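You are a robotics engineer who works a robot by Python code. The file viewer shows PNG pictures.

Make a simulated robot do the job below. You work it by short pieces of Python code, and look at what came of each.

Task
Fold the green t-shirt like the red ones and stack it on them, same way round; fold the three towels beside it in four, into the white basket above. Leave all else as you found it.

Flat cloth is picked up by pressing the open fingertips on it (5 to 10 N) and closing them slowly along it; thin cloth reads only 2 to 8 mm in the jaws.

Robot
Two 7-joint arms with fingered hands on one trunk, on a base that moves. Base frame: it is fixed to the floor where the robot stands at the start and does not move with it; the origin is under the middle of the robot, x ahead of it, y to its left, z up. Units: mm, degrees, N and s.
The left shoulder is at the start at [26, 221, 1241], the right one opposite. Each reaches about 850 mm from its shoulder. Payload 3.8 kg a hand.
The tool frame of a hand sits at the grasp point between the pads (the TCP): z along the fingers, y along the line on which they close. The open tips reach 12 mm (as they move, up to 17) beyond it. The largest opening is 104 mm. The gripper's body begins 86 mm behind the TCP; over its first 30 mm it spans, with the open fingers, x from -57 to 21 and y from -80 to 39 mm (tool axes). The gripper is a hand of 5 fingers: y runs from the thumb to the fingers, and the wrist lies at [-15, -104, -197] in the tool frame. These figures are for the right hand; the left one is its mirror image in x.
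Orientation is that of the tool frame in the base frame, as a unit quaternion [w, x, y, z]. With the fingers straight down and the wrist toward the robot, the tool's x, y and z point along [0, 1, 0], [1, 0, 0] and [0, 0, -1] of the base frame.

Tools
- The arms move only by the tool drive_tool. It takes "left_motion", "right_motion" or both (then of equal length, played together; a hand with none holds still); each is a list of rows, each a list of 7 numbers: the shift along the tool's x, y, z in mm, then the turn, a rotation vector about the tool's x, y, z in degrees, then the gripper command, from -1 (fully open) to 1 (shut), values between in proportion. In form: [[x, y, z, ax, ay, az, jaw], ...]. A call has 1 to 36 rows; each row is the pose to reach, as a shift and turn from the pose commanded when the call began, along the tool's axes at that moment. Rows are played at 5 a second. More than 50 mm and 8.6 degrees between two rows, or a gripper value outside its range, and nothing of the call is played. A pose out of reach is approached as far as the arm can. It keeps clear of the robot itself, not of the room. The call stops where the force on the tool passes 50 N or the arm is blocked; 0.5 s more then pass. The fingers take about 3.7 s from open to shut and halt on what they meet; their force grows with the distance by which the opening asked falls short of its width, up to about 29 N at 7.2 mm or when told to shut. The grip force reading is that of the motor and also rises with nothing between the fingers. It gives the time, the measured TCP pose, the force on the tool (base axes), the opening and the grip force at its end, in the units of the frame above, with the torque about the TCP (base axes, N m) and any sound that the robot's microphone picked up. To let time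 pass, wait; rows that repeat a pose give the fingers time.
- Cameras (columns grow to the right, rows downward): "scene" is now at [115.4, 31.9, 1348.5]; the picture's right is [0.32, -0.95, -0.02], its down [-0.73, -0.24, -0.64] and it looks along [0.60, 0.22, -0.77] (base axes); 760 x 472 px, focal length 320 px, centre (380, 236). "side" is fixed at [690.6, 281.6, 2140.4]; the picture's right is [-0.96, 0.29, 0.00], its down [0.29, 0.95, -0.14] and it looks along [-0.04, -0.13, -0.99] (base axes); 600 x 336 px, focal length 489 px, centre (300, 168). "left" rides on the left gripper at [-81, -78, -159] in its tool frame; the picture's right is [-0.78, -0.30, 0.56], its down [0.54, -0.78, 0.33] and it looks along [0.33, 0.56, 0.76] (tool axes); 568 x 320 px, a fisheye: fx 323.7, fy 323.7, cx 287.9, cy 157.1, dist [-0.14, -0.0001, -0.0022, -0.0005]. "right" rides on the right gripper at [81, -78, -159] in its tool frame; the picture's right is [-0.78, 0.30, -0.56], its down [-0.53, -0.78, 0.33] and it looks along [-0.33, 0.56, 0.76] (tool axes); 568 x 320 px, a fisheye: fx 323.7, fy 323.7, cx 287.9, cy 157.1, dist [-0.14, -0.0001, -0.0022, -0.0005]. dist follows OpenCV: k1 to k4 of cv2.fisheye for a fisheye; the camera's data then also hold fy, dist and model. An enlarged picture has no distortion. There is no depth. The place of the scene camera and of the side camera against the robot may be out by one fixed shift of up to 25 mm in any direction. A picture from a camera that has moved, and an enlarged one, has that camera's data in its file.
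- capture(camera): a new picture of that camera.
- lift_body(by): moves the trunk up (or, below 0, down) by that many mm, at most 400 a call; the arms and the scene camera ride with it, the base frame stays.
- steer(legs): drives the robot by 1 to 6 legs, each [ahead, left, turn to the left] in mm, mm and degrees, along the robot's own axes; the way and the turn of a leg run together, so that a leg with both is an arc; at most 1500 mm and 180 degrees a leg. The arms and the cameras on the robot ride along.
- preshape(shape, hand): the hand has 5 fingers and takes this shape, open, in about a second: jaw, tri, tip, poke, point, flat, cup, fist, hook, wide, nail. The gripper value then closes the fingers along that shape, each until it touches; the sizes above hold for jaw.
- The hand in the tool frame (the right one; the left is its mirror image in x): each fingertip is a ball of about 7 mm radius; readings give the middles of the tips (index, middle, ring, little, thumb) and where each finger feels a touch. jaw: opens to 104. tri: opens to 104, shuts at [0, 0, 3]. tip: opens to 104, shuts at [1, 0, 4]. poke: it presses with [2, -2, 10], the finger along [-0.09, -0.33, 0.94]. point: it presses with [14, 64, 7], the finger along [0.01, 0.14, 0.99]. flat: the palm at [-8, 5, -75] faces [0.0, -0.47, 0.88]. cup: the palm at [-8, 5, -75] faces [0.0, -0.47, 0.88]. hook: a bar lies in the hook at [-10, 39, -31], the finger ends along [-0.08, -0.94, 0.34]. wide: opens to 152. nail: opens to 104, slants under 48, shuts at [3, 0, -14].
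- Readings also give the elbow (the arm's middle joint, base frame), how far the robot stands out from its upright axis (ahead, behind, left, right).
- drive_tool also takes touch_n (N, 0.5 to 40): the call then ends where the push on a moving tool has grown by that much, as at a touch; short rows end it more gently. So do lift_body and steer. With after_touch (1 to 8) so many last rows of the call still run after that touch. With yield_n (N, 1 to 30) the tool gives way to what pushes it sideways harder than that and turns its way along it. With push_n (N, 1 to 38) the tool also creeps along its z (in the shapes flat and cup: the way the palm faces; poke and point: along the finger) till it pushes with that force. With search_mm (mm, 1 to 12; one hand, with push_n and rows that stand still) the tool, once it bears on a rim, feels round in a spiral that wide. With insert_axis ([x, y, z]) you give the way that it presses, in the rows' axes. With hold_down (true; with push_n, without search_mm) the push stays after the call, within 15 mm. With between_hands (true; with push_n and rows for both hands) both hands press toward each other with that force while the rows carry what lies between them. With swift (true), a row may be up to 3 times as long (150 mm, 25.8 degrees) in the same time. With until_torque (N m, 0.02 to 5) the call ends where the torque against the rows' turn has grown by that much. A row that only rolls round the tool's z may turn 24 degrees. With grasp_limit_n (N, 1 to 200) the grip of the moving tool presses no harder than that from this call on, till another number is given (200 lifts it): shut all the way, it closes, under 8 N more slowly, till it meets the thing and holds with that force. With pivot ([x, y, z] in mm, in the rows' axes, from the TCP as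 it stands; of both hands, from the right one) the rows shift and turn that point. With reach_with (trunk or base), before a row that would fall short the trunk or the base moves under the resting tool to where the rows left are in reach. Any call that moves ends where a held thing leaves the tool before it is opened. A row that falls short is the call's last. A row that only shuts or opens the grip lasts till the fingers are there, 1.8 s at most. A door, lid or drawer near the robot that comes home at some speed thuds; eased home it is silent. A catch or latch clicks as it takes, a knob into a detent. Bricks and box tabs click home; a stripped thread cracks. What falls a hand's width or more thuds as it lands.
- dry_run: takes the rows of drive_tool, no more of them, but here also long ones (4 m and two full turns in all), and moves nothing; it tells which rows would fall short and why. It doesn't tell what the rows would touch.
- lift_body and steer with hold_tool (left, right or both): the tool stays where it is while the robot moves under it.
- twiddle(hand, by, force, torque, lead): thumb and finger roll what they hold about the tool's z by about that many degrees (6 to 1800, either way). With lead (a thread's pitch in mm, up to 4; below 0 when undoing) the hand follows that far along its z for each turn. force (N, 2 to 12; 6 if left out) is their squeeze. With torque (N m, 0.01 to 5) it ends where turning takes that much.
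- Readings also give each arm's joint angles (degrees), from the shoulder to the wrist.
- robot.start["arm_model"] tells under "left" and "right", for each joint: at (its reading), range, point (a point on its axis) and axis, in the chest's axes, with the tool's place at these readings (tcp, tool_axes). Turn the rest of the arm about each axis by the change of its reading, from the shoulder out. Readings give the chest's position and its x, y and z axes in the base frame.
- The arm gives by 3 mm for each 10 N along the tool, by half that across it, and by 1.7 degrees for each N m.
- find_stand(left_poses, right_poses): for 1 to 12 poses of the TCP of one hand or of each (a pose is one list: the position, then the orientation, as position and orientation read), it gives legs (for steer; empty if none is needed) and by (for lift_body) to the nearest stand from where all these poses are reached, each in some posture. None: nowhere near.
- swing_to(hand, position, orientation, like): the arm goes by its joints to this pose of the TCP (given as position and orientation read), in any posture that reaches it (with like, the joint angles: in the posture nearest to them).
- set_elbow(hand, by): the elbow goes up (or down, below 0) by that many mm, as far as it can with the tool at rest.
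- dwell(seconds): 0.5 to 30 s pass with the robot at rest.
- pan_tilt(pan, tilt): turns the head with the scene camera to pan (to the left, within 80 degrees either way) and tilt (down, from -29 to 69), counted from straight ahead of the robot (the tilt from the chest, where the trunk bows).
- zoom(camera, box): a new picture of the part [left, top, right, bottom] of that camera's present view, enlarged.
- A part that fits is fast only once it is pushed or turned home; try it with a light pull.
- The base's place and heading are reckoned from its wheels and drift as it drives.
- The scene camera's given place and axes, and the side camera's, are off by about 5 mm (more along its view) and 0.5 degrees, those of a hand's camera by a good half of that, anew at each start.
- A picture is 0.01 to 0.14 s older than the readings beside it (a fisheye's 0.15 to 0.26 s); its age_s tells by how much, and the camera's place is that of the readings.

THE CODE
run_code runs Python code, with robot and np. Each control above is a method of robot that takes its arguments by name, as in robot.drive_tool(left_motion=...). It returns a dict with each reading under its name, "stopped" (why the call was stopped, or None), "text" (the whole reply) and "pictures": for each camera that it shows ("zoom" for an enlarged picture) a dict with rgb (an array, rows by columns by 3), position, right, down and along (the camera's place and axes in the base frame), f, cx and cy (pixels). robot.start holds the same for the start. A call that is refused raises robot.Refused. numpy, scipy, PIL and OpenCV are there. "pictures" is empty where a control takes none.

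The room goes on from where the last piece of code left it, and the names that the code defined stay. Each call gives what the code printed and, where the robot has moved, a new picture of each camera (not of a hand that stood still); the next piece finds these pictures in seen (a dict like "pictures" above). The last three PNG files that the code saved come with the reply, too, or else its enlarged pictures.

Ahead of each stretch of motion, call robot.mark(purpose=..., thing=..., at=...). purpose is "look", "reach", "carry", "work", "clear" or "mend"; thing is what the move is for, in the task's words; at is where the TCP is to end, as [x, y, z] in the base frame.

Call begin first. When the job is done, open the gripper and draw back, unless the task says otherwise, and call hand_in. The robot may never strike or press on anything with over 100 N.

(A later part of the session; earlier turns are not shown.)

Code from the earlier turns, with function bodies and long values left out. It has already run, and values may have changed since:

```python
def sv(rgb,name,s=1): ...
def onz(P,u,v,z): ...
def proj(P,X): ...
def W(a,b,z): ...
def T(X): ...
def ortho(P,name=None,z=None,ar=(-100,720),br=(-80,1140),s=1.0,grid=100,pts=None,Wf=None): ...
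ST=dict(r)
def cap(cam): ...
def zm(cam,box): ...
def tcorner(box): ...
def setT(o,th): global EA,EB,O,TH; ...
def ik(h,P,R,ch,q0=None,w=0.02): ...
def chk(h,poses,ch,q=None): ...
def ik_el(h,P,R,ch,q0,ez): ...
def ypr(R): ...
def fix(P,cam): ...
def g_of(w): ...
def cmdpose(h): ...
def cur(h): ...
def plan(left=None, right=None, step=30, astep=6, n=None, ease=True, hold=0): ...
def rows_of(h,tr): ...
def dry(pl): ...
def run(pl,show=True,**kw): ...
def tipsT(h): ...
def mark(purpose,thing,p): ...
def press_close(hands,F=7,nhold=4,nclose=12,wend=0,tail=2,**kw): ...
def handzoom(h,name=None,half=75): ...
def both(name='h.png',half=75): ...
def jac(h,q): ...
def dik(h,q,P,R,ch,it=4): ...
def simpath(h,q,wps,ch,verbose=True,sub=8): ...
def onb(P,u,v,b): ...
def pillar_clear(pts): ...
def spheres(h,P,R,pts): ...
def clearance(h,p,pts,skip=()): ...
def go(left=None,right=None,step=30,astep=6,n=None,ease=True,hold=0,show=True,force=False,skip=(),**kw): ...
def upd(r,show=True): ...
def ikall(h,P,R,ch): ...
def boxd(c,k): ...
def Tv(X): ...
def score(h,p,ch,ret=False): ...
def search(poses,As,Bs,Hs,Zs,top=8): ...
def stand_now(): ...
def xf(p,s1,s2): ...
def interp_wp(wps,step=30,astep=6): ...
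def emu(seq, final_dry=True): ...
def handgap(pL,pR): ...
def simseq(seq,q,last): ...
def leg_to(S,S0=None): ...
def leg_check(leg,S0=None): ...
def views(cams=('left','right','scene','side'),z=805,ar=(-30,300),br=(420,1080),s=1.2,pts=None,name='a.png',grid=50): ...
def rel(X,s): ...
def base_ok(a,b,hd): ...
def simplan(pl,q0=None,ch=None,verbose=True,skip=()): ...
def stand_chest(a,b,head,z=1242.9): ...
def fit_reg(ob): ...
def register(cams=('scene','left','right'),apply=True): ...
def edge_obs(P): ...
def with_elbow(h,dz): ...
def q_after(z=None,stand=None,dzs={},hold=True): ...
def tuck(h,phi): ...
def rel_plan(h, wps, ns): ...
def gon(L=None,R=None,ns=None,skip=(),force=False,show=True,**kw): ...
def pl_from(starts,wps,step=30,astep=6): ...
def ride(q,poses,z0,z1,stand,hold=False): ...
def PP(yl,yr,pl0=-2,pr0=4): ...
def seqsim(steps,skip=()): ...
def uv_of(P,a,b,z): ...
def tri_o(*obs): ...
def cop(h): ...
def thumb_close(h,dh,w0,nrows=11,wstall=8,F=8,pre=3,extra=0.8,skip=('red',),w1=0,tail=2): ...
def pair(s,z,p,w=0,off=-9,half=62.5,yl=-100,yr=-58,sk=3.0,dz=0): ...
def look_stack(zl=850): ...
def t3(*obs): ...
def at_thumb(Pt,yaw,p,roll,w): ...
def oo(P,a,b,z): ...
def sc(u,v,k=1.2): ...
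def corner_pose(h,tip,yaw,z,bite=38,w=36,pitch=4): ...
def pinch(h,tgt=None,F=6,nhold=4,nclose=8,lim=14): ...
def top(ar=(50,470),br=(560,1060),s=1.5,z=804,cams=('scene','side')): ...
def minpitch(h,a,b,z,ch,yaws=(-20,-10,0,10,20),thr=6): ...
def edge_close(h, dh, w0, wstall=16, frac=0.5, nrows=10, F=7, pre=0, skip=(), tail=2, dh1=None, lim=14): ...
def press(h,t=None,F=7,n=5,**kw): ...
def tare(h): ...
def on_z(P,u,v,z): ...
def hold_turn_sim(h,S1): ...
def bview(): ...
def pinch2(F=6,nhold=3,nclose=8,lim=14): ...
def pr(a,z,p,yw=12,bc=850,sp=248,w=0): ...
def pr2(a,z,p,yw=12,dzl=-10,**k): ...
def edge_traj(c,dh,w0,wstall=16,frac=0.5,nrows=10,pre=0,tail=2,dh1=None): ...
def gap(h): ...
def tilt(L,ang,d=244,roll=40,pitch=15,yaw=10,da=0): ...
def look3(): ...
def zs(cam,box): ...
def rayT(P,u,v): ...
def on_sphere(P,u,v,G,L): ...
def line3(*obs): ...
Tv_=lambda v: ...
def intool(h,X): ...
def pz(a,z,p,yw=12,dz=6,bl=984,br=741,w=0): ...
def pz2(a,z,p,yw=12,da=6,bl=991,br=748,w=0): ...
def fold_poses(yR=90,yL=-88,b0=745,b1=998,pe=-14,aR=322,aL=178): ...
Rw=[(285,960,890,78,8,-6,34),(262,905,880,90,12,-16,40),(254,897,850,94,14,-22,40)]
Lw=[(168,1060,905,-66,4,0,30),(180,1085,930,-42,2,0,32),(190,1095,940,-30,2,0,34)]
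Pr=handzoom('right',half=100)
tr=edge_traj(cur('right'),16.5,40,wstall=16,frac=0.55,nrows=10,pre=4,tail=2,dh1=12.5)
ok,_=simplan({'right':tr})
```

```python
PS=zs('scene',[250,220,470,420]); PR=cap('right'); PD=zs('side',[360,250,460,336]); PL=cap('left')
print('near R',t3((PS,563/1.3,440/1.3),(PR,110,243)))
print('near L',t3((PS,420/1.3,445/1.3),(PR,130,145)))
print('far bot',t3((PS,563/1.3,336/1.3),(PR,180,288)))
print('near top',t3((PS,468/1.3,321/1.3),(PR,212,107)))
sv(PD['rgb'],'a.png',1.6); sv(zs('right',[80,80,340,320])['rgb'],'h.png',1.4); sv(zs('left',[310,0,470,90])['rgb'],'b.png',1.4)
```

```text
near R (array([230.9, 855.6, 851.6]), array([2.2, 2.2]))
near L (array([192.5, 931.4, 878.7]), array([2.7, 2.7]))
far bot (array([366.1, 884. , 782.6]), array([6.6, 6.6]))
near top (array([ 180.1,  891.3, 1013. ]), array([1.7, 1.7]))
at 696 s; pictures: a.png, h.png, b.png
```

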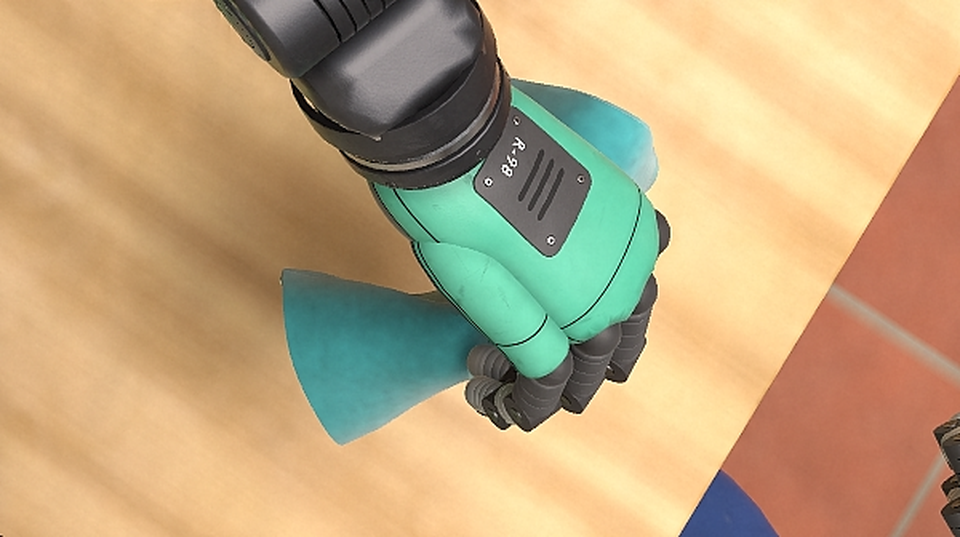

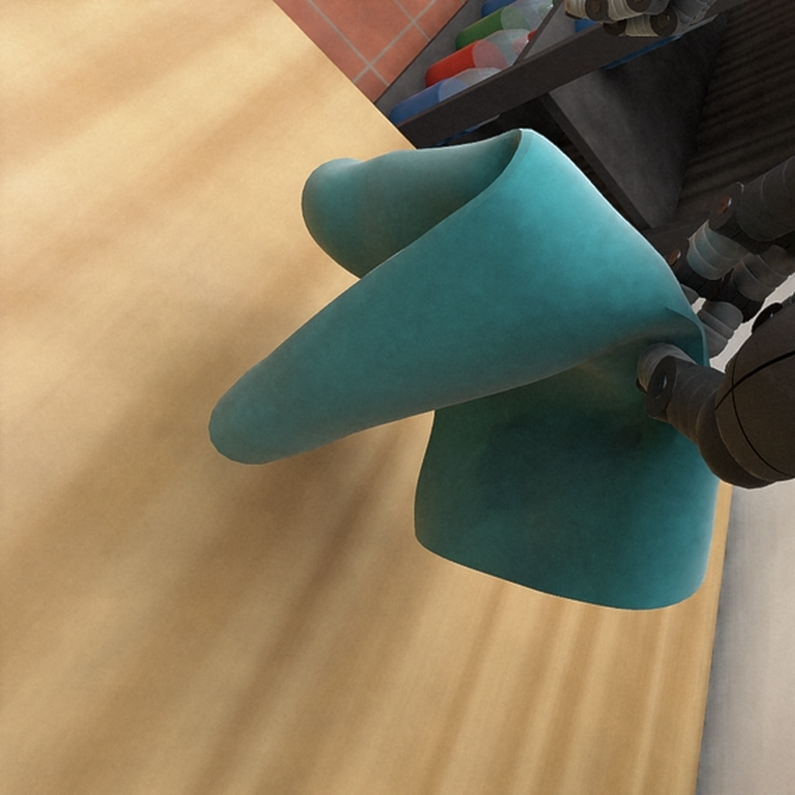

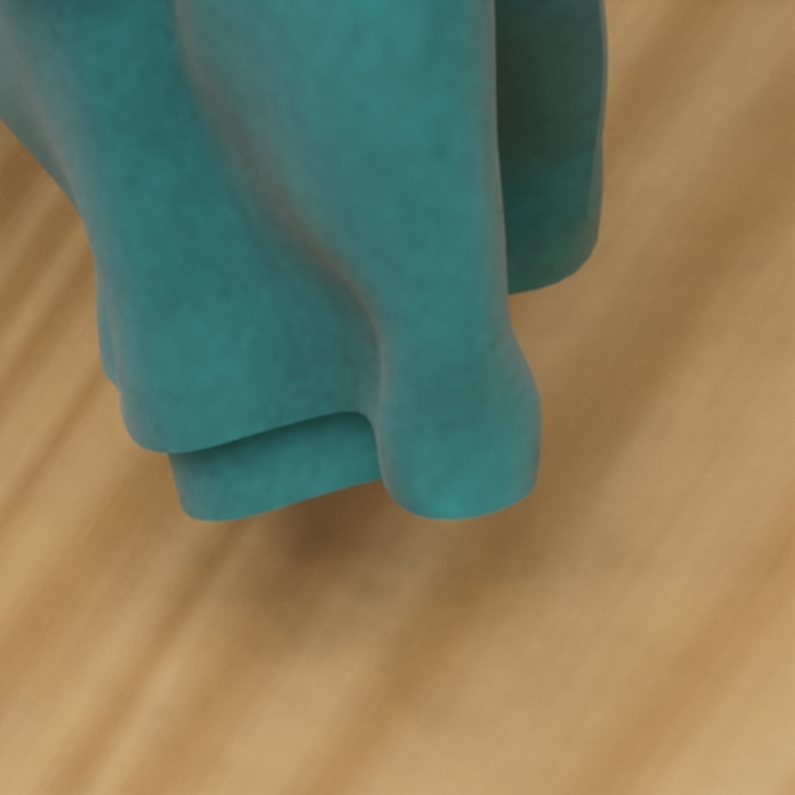

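```python
P=zs('scene',[410,95,760,240]); sv(ortho(P,None,z=1193,ar=(380,720),br=(320,860),s=2.2,grid=50),'a.png')
carry=[(268,850,1110,88,12,-22,0),(285,780,1280,84,12,-24,0),(330,720,1385,82,10,-26,0),(440,660,1385,84,6,-28,0),(530,610,1345,88,2,-30,0)]
lay=[(532,620,1295,88,0,-30,0),(532,670,1262,88,-4,-29,0),(532,725,1215,88,-8,-27,0),(532,765,1176,88,-4,-25,0)]
q,po=seqsim([('move',None,carry),('move',None,lay)])
```

```text
-- move 
sim r err 3 limit margin 15(j4) end q [111  33 -38  18  69 -90 -88] elb [ 144  520 1368] {}
sim l err 0 limit margin 45(j6) end q [ 38  33 -33  89  63 -70 -28] elb [-223 1158 1072] {}
-- move 
sim r err 3 limit margin 15(j4) end q [ 87  27 -41  38  67 -77 -69] elb [ 166  564 1260] {'shelf': (65, 'hand0'), 'basket': (59, 'hand0'), 'bskL': (3, 'hand0')}
sim l err 0 limit margin 45(j6) end q [ 38  33 -33  89  63 -70 -28] elb [-223 1158 1072] {}
   NOT OK
at 696 s; pictures: a.png
```

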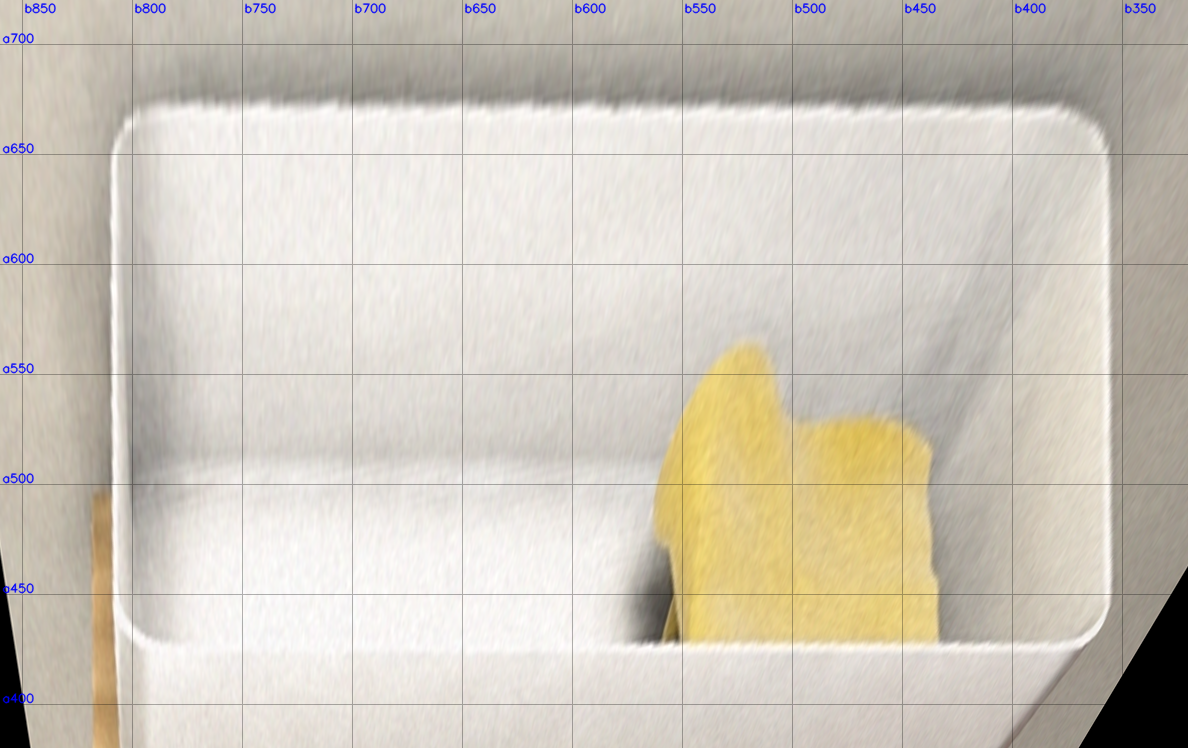

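```python
carry=[(268,850,1110,86,12,-22,0),(280,780,1280,76,12,-24,0),(325,725,1382,68,10,-26,0),(440,680,1385,68,6,-28,0),(520,650,1368,74,3,-30,0),(534,636,1312,86,0,-31,0)]
lay=[(534,650,1288,88,0,-30,0),(534,690,1258,88,-3,-29,0),(534,735,1212,88,-5,-27,0),(534,758,1180,88,0,-25,0)]
q,po=seqsim([('move',None,carry),('move',None,lay)])
```

```text
-- move 
sim r err 0 limit margin 16(j6) end q [100  37 -36  35  69 -87 -78] elb [ 157  510 1319] {}
sim l err 0 limit margin 45(j6) end q [ 38  33 -33  89  63 -70 -28] elb [-223 1158 1072] {}
-- move 
sim r err 0 limit margin 27(j6) end q [ 86  28 -37  38  69 -77 -72] elb [ 166  556 1256] {'basket': (62, 'hand3'), 'bskL': (11, 'hand0')}
sim l err 0 limit margin 45(j6) end q [ 38  33 -33  89  63 -70 -28] elb [-223 1158 1072] {}
   NOT OK
at 696 s; pictures: none, as the robot has not moved
```

```python
mark('carry','teal towel',(534,636,1312))
r=go(None,carry,step=28,hold=1)
print(gap('right'),ST['right_width'])
def bv(bc=660):
    P=cap('scene'); u,v=proj(P,W(550,bc,1210)); sv(zs('scene',[u-110,v-80,u+110,v+57])['rgb'],'a.png',1.5)
    sv(cap('right')['rgb'],'h.png',2)
    sv(zs('side',[130,215,350,336])['rgb'],'b.png',1.6)
bv()
```

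```text
sim r err 0 limit margin 16(j6) end q [101  36 -36  33  68 -87 -79] elb [ 155  513 1323] {}
dry: 28 rows; every row is in reach
t 702.7 stopped: None
  l T [ 190.  1095.2  940. ] ypr [-29.9   2.   -0.1] F [-0.4 -0.2  0.1] w 33.8 g 0.0 q [ 39  32 -33  89  63 -70 -28] elb [-223 1156 1072]
  r T [ 535.5  636.1 1311.5] ypr [ 85.7   0.3 -31. ] F [-0.1 -0.3 -0.6] w 11.9 g 14.4 q [101  36 -34  32  66 -87 -80] elb [ 156  516 1322]
[8.6 9. ] 11.9
at 703 s; pictures: scene, right, side, a.png, h.png, b.png
```

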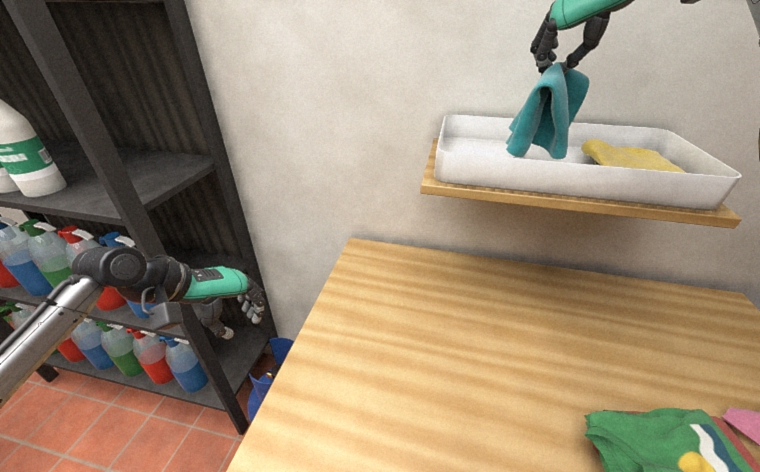

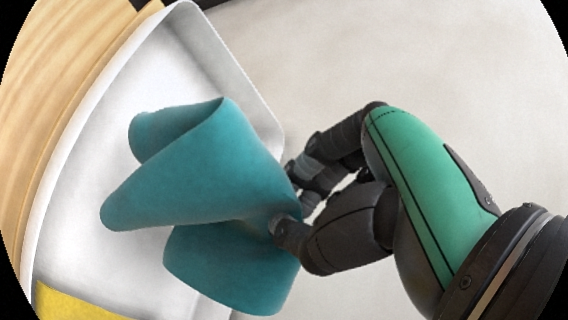

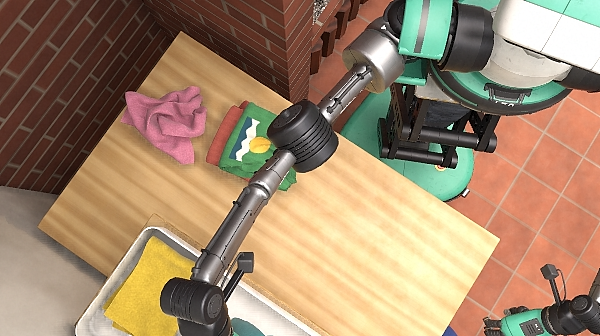

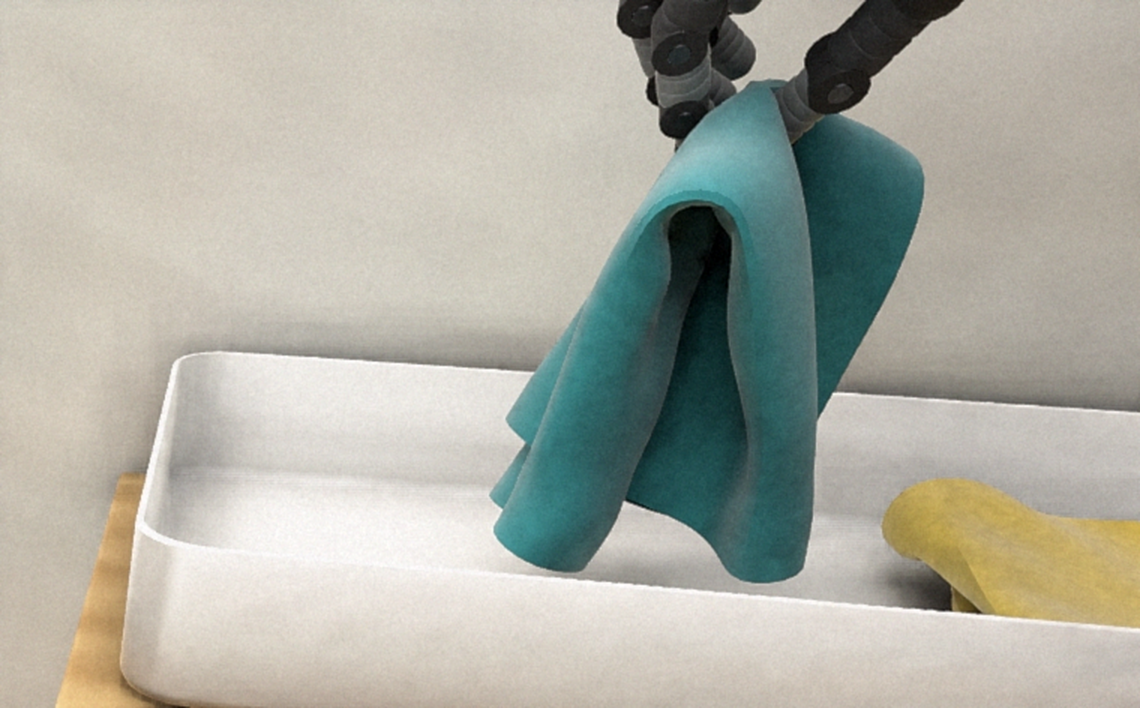

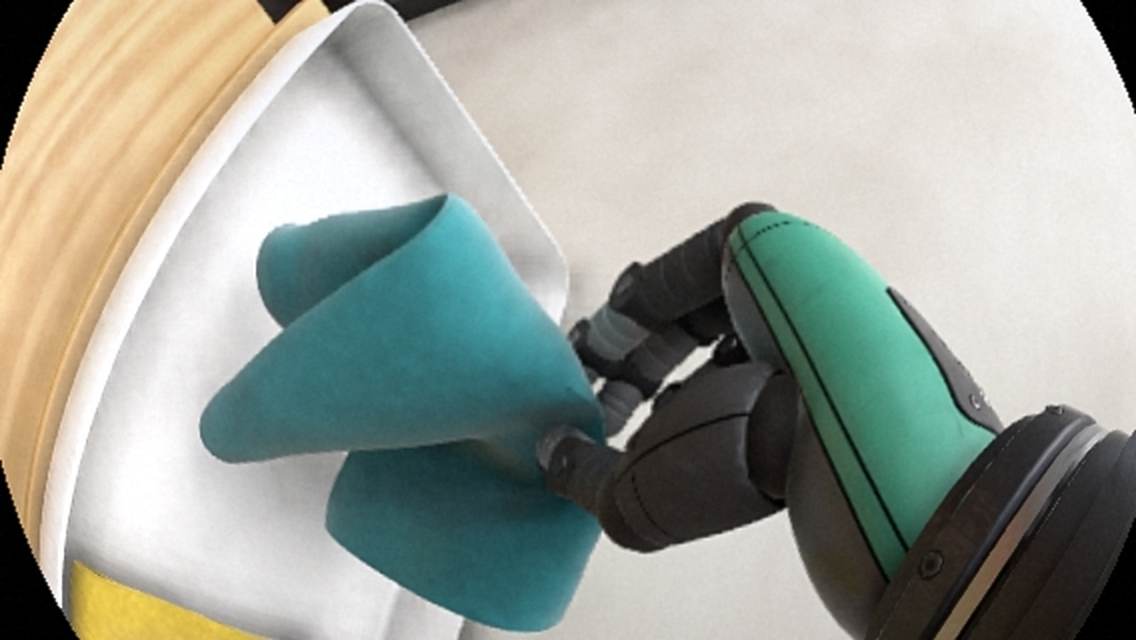

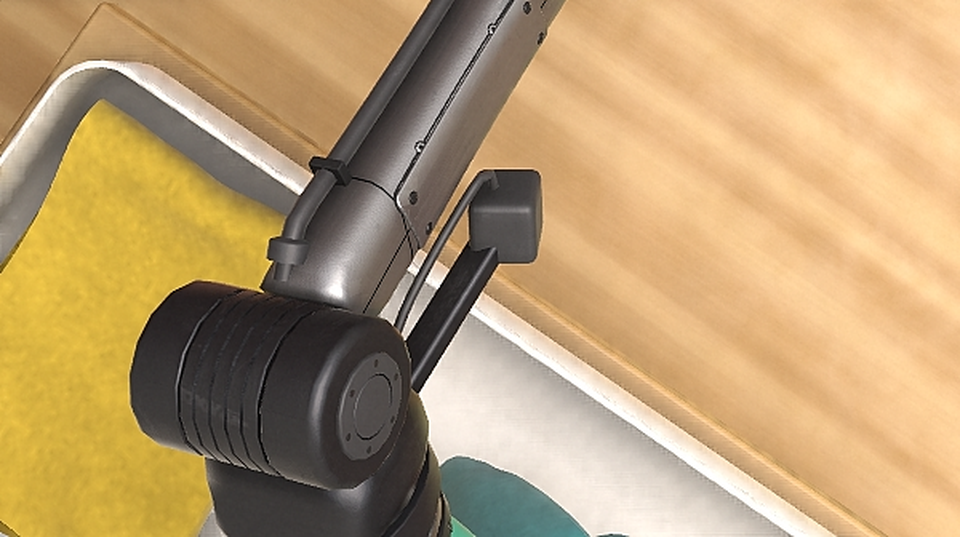

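```python
Pq=cap('scene'); u,v=proj(Pq,W(550,660,1210)); PS=zs('scene',[u-110,v-80,u+110,v+57]); PR=cap('right')
print('nearR',t3((PS,765/1.5,575/1.5),(PR,222/2,445/2)),'nearL',t3((PS,550/1.5,565/1.5),(PR,272/2,255/2)))
lay=[(532,612,1304,87,-2,-32,0),(532,606,1292,88,-4,-32,0),(532,630,1276,88,-5,-31,0),(533,675,1256,88,-7,-29,0),(534,712,1228,88,-8,-27,0)]
mark('carry','teal towel',(534,712,1228))
r=gon(None,lay,[2,2,2,3,3])
bv(680)
```

```text
nearR (array([ 506.9,  592.7, 1172.5]), array([2.8, 2.8])) nearL (array([ 482.8,  670.2, 1180. ]), array([4.8, 4.8]))
sim r err 0 limit margin 26(j6) end q [ 92  30 -39  37  62 -83 -71] elb [ 163  550 1285] {'bskL': (67, 'hand0')}
dry: 12 rows; every row is in reach
t 706.0 stopped: None
  l T [ 189.9 1095.   940.2] ypr [-29.9   2.   -0.1] F [-0.4  0.   0.3] w 33.8 g 0.1 q [ 39  32 -33  89  63 -70 -28] elb [-223 1156 1071]
  r T [ 533.4  711.9 1227.6] ypr [ 88.3  -8.1 -27. ] F [-0.  -0.4 -0.2] w 11.9 g 13.5 q [ 93  30 -41  38  64 -83 -70] elb [ 163  548 1285]
at 706 s; pictures: scene, right, side, a.png, h.png, b.png
```

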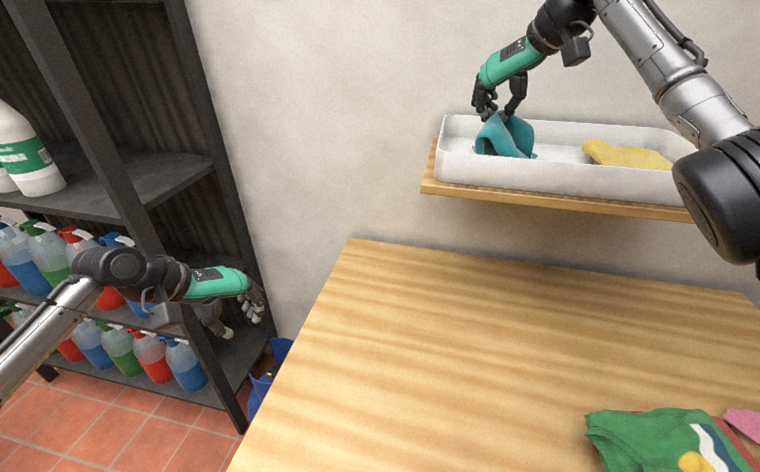

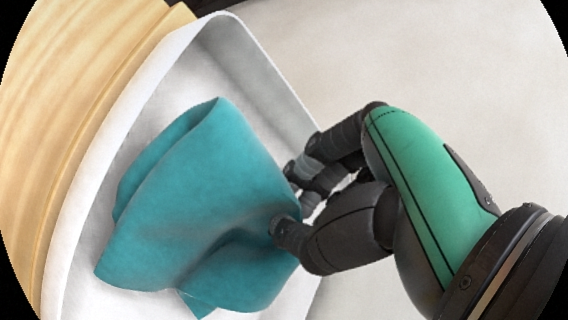

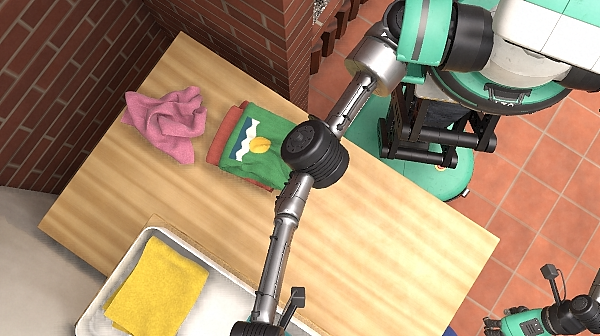

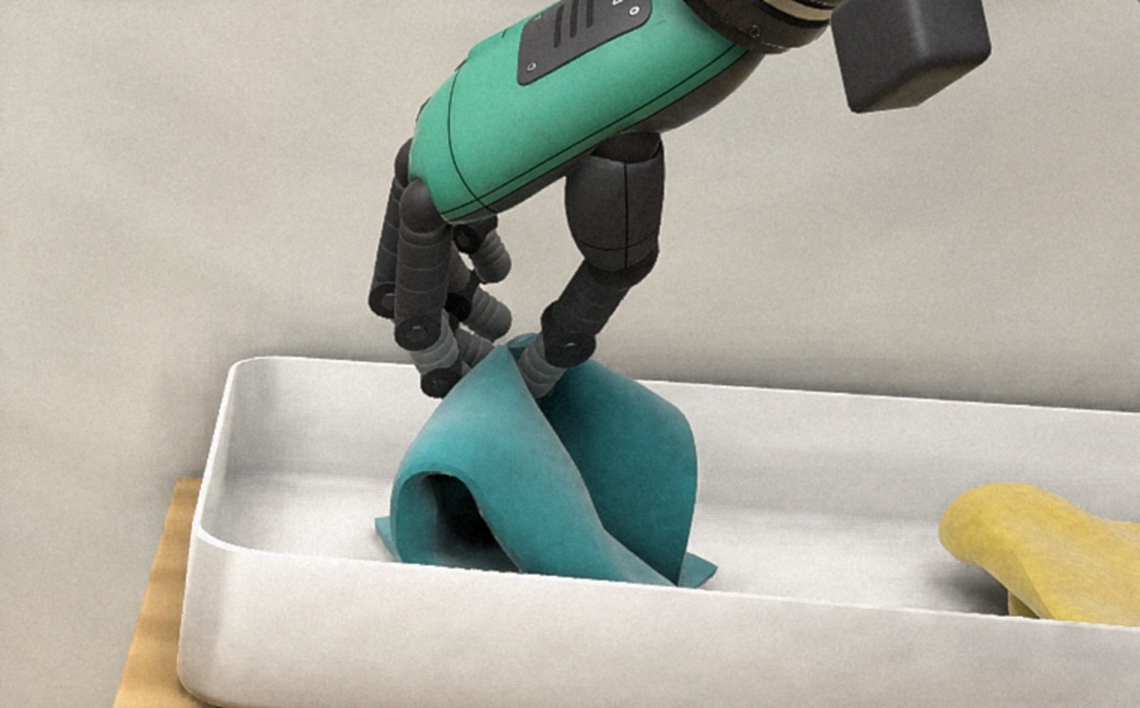

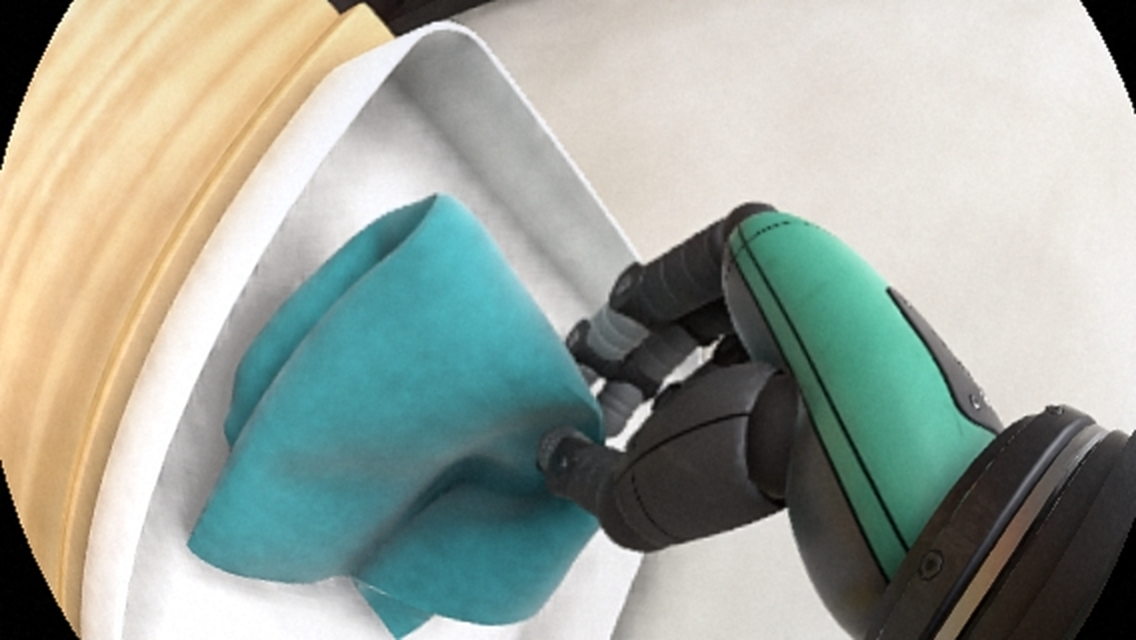

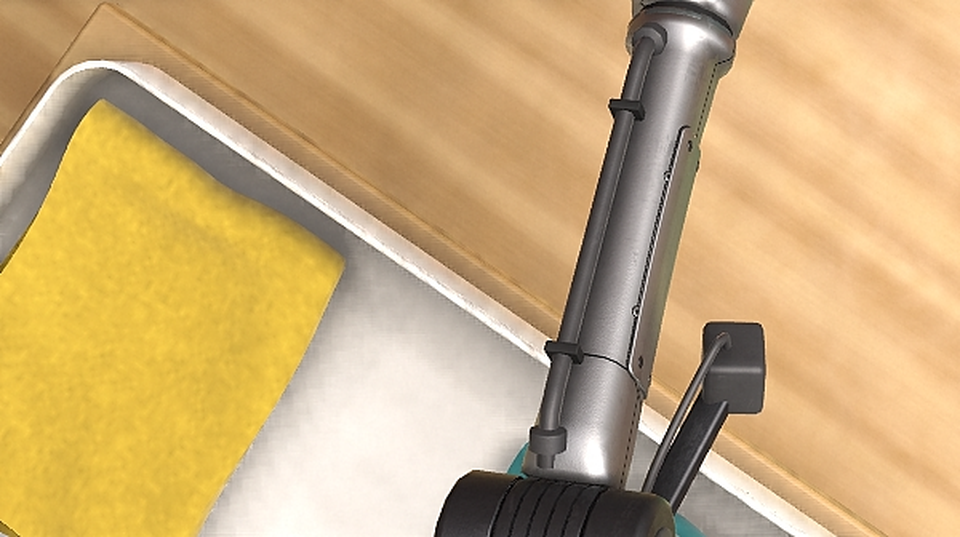

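```python
Pq=cap('scene'); u,v=proj(Pq,W(550,680,1210)); PS=zs('scene',[u-110,v-80,u+110,v+57])
for p in ((376,518),(716,567)): print([np.round(T(onz(PS,p[0]/1.5,p[1]/1.5,z))) for z in (1141,1150)])
PR=cap('right'); print(t3((PS,716/1.5,567/1.5),(PR,400/2,637/2)))
sv(zs('scene',[465,105,550,165])['rgb'],'a.png',1.6)
sv(zs('right',[80,170,310,320])['rgb'],'h.png',1.6)
```

```text
[array([ 620.,  738., 1141.]), array([ 594.,  740., 1150.])]
[array([ 595.,  603., 1141.]), array([ 570.,  610., 1150.])]
(array([ 590.2,  608.6, 1143.2]), array([4., 4.]))
at 706 s; pictures: a.png, h.png
```

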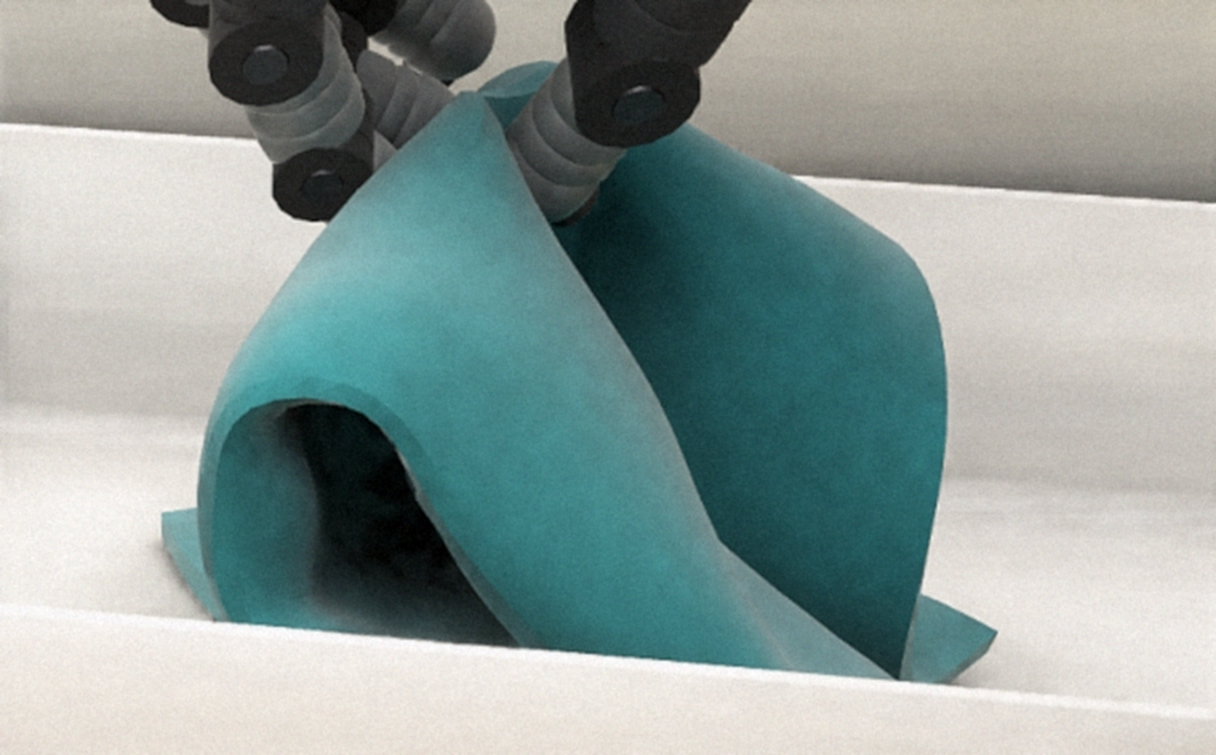

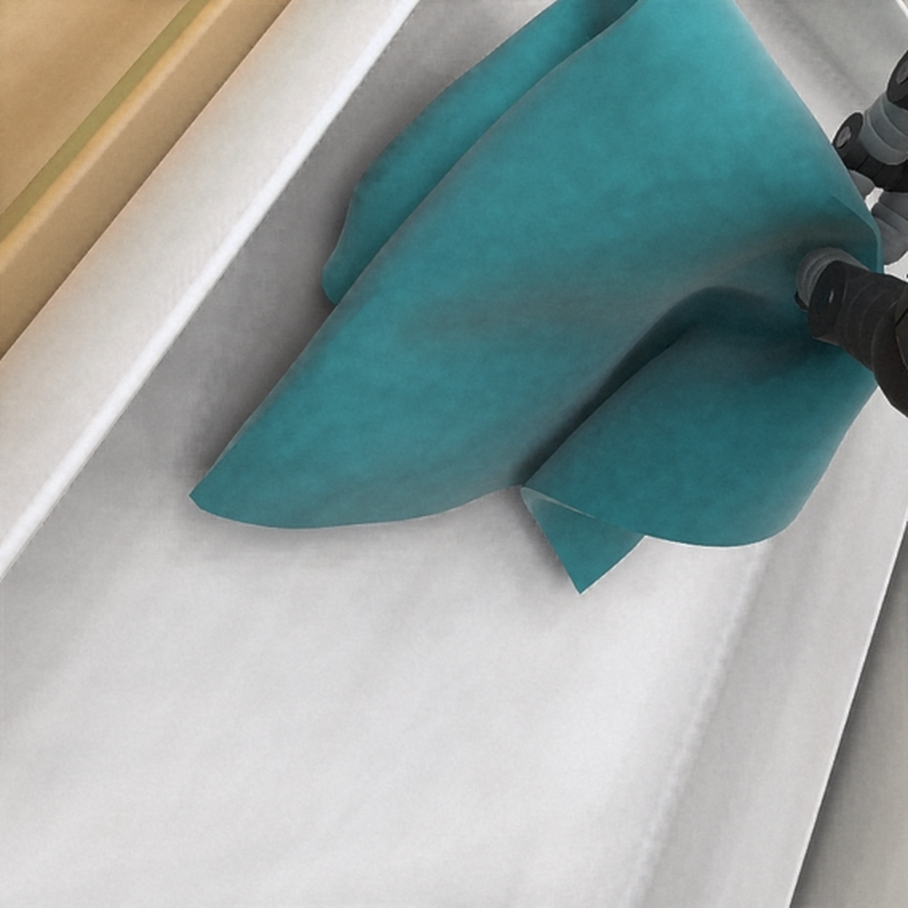

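```python
out=[(533,725,1290,86,0,-29,0),(530,790,1350,84,6,-30,0),(530,870,1335,85,12,-29,0),(532,905,1285,87,16,-28,0)]
inn=[(534,880,1262,88,18,-27,0),(535,810,1250,88,22,-26,0),(535,740,1222,88,24,-25,0),(535,690,1192,88,24,-24,0),(535,668,1178,88,20,-24,0)]
q,po=seqsim([('move',None,out),('move',None,inn)])
```

```text
-- move 
sim r err 12 limit margin 4(j4) end q [ 97  11 -29  21  69 -66 -76] elb [ 150  635 1314] {'bskL': (67, 'hand0')}
sim l err 0 limit margin 45(j6) end q [ 38  33 -33  89  63 -70 -28] elb [-222 1158 1071] {}
-- move 
sim r err 12 limit margin 15(j4) end q [ 81  35 -16  30  80 -85 -93] elb [ 162  510 1242] {'shelf': (68, 'hand3'), 'basket': (47, 'hand4')}
sim l err 0 limit margin 45(j6) end q [ 38  33 -33  89  63 -70 -28] elb [-222 1158 1071] {}
at 706 s; pictures: none, as the robot has not moved
```

```python
out=[(528,725,1290,82,0,-30,0),(518,790,1345,76,6,-32,0),(516,865,1330,76,12,-33,0),(522,895,1282,82,16,-33,0)]
inn=[(528,872,1260,86,18,-32,0),(532,810,1248,88,20,-30,0),(534,740,1222,88,22,-28,0),(534,690,1192,88,22,-27,0),(534,668,1178,88,20,-26,0)]
q,po=seqsim([('move',None,out),('move',None,inn)])
print(dry(plan(None,out+inn[:2],40,8,None,True,0)))
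```

```text
-- move 
sim r err 0 limit margin 32(j4) end q [ 93  16 -35  34  68 -65 -68] elb [ 158  617 1290] {'bskL': (67, 'hand0')}
sim l err 0 limit margin 45(j6) end q [ 38  33 -33  89  63 -70 -28] elb [-222 1158 1071] {}
-- move 
sim r err 0 limit margin 29(j4) end q [ 78  38 -21  36  86 -82 -92] elb [ 159  497 1230] {'shelf': (68, 'hand3'), 'basket': (44, 'hand4')}
sim l err 0 limit margin 45(j6) end q [ 38  33 -33  89  63 -70 -28] elb [-222 1158 1071] {}
dry: 11 rows; every row is in reach
True
at 706 s; pictures: scene, side
```

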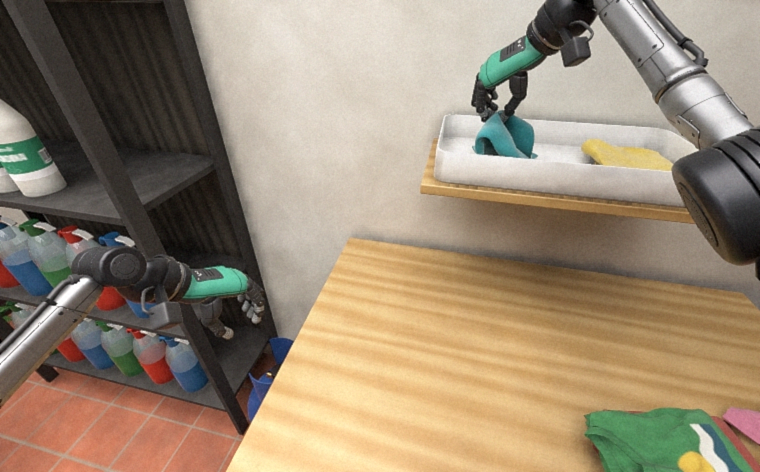

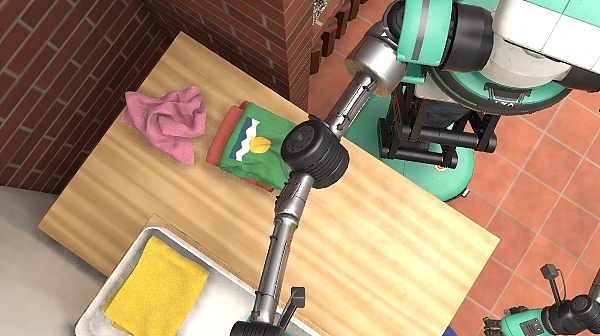

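```python
mark('mend','teal towel',(533,785,1240))
r=go(None,out+inn[:2]+[(533,780,1238,88,21,-29,0)],step=20)
print(gap('right'),ST['right_width'])
bv(760)
```

```text
sim r err 0 limit margin 26(j4) end q [ 87  27 -25  33  81 -76 -86] elb [ 164  556 1264] {}
dry: 23 rows; every row is in reach
t 711.2 stopped: None
  l T [ 189.9 1095.4  939.9] ypr [-29.9   2.   -0.1] F [-0.3 -0.   0.3] w 33.8 g 0.1 q [ 39  32 -33  89  63 -70 -28] elb [-223 1156 1072]
  r T [ 533.5  780.7 1238.2] ypr [ 87.8  21.2 -28.8] F [ 0.2 -0.1 -0.2] w 10.8 g 14.2 q [ 87  27 -25  32  81 -76 -86] elb [ 164  556 1264]
[7.8 6.3] 10.8
at 711 s; pictures: scene, right, side, a.png, h.png, b.png
```

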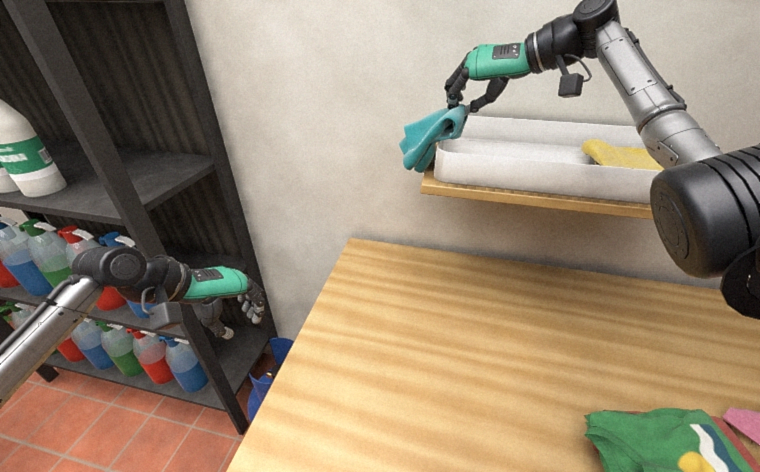

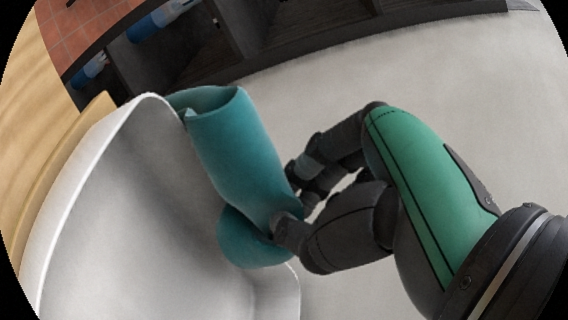

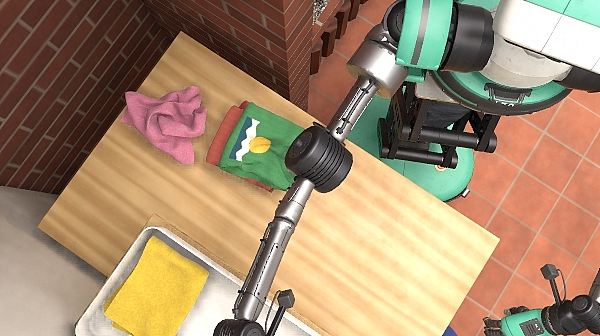

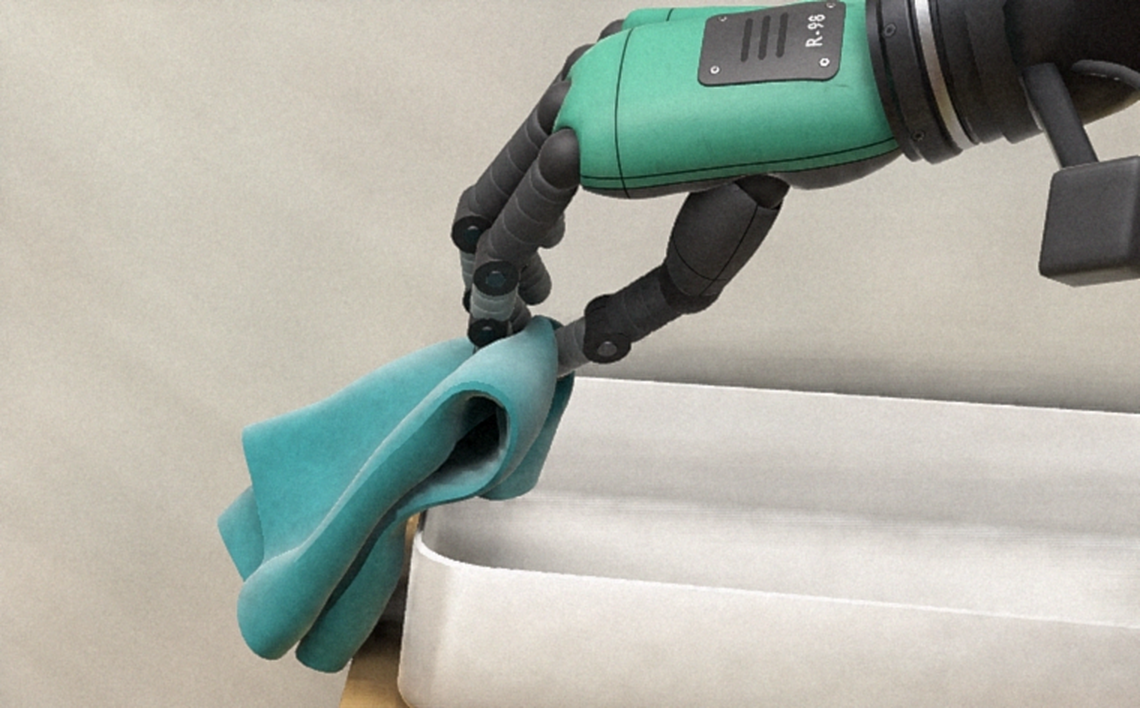

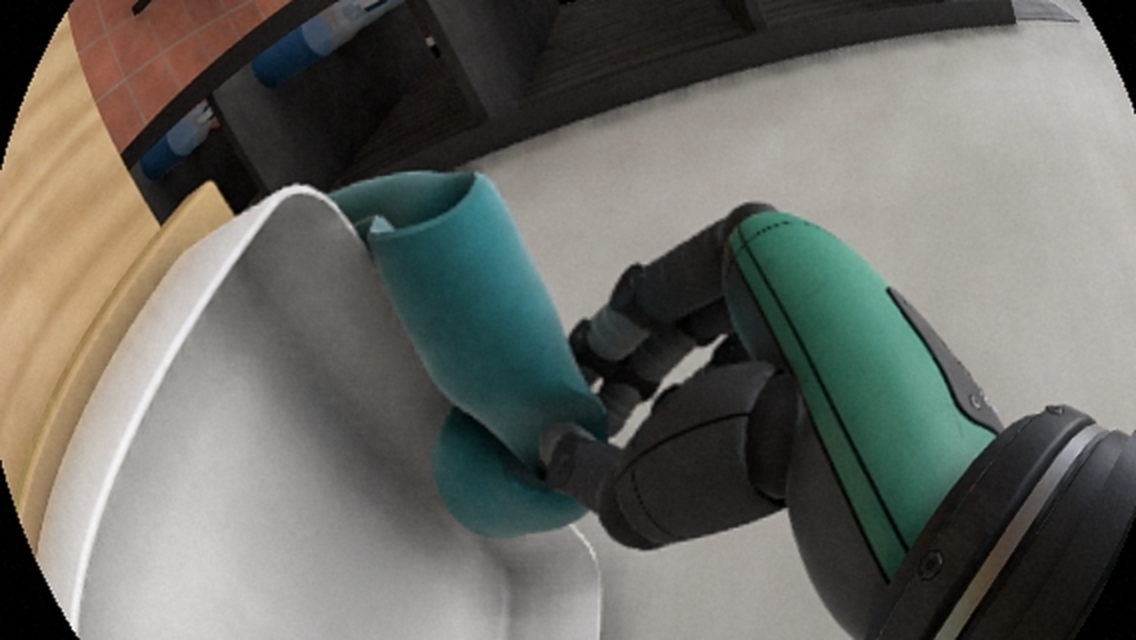

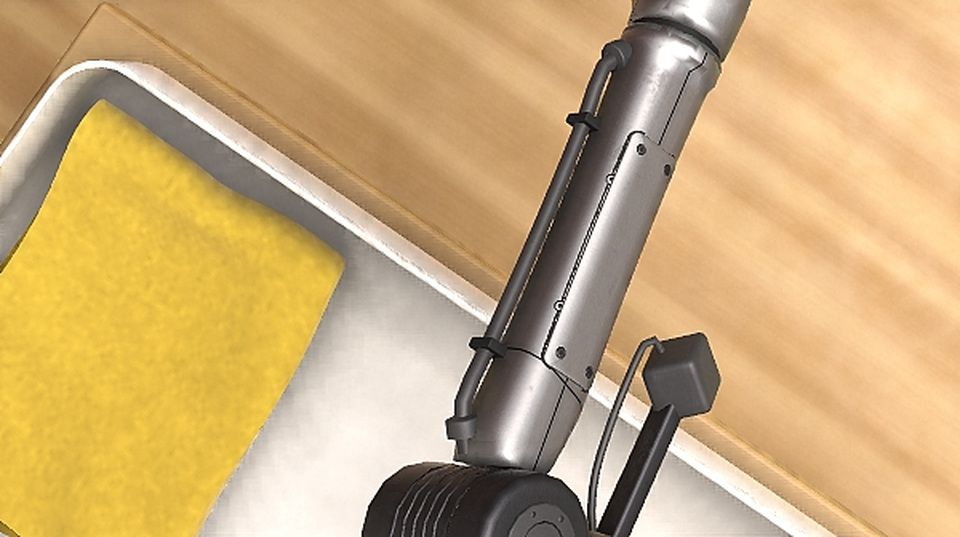

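```python
r=go(None,[(534,740,1222,88,23,-28,0),(534,700,1204,88,24,-27,0)],step=16)
print(gap('right'),ST['right_width'])
bv(740)
```

```text
sim r err 0 limit margin 29(j4) end q [ 82  35 -20  32  86 -81 -93] elb [ 162  516 1246] {'basket': (57, 'hand4')}
dry: 7 rows; every row is in reach
t 713.7 stopped: None
  l T [ 190.  1095.3  940. ] ypr [-29.9   2.   -0.1] F [-0.2 -0.2  0.4] w 33.8 g 0.1 q [ 39  32 -33  89  63 -70 -28] elb [-223 1156 1072]
  r T [ 534.3  699.6 1204.2] ypr [ 88.3  23.5 -27.1] F [ 0.5 -0.8 -0.1] w 10.8 g 13.9 q [ 83  34 -20  31  85 -82 -93] elb [ 161  518 1248]
[7.8 6.3] 10.8
at 714 s; pictures: scene, right, side, a.png, h.png, b.png
```

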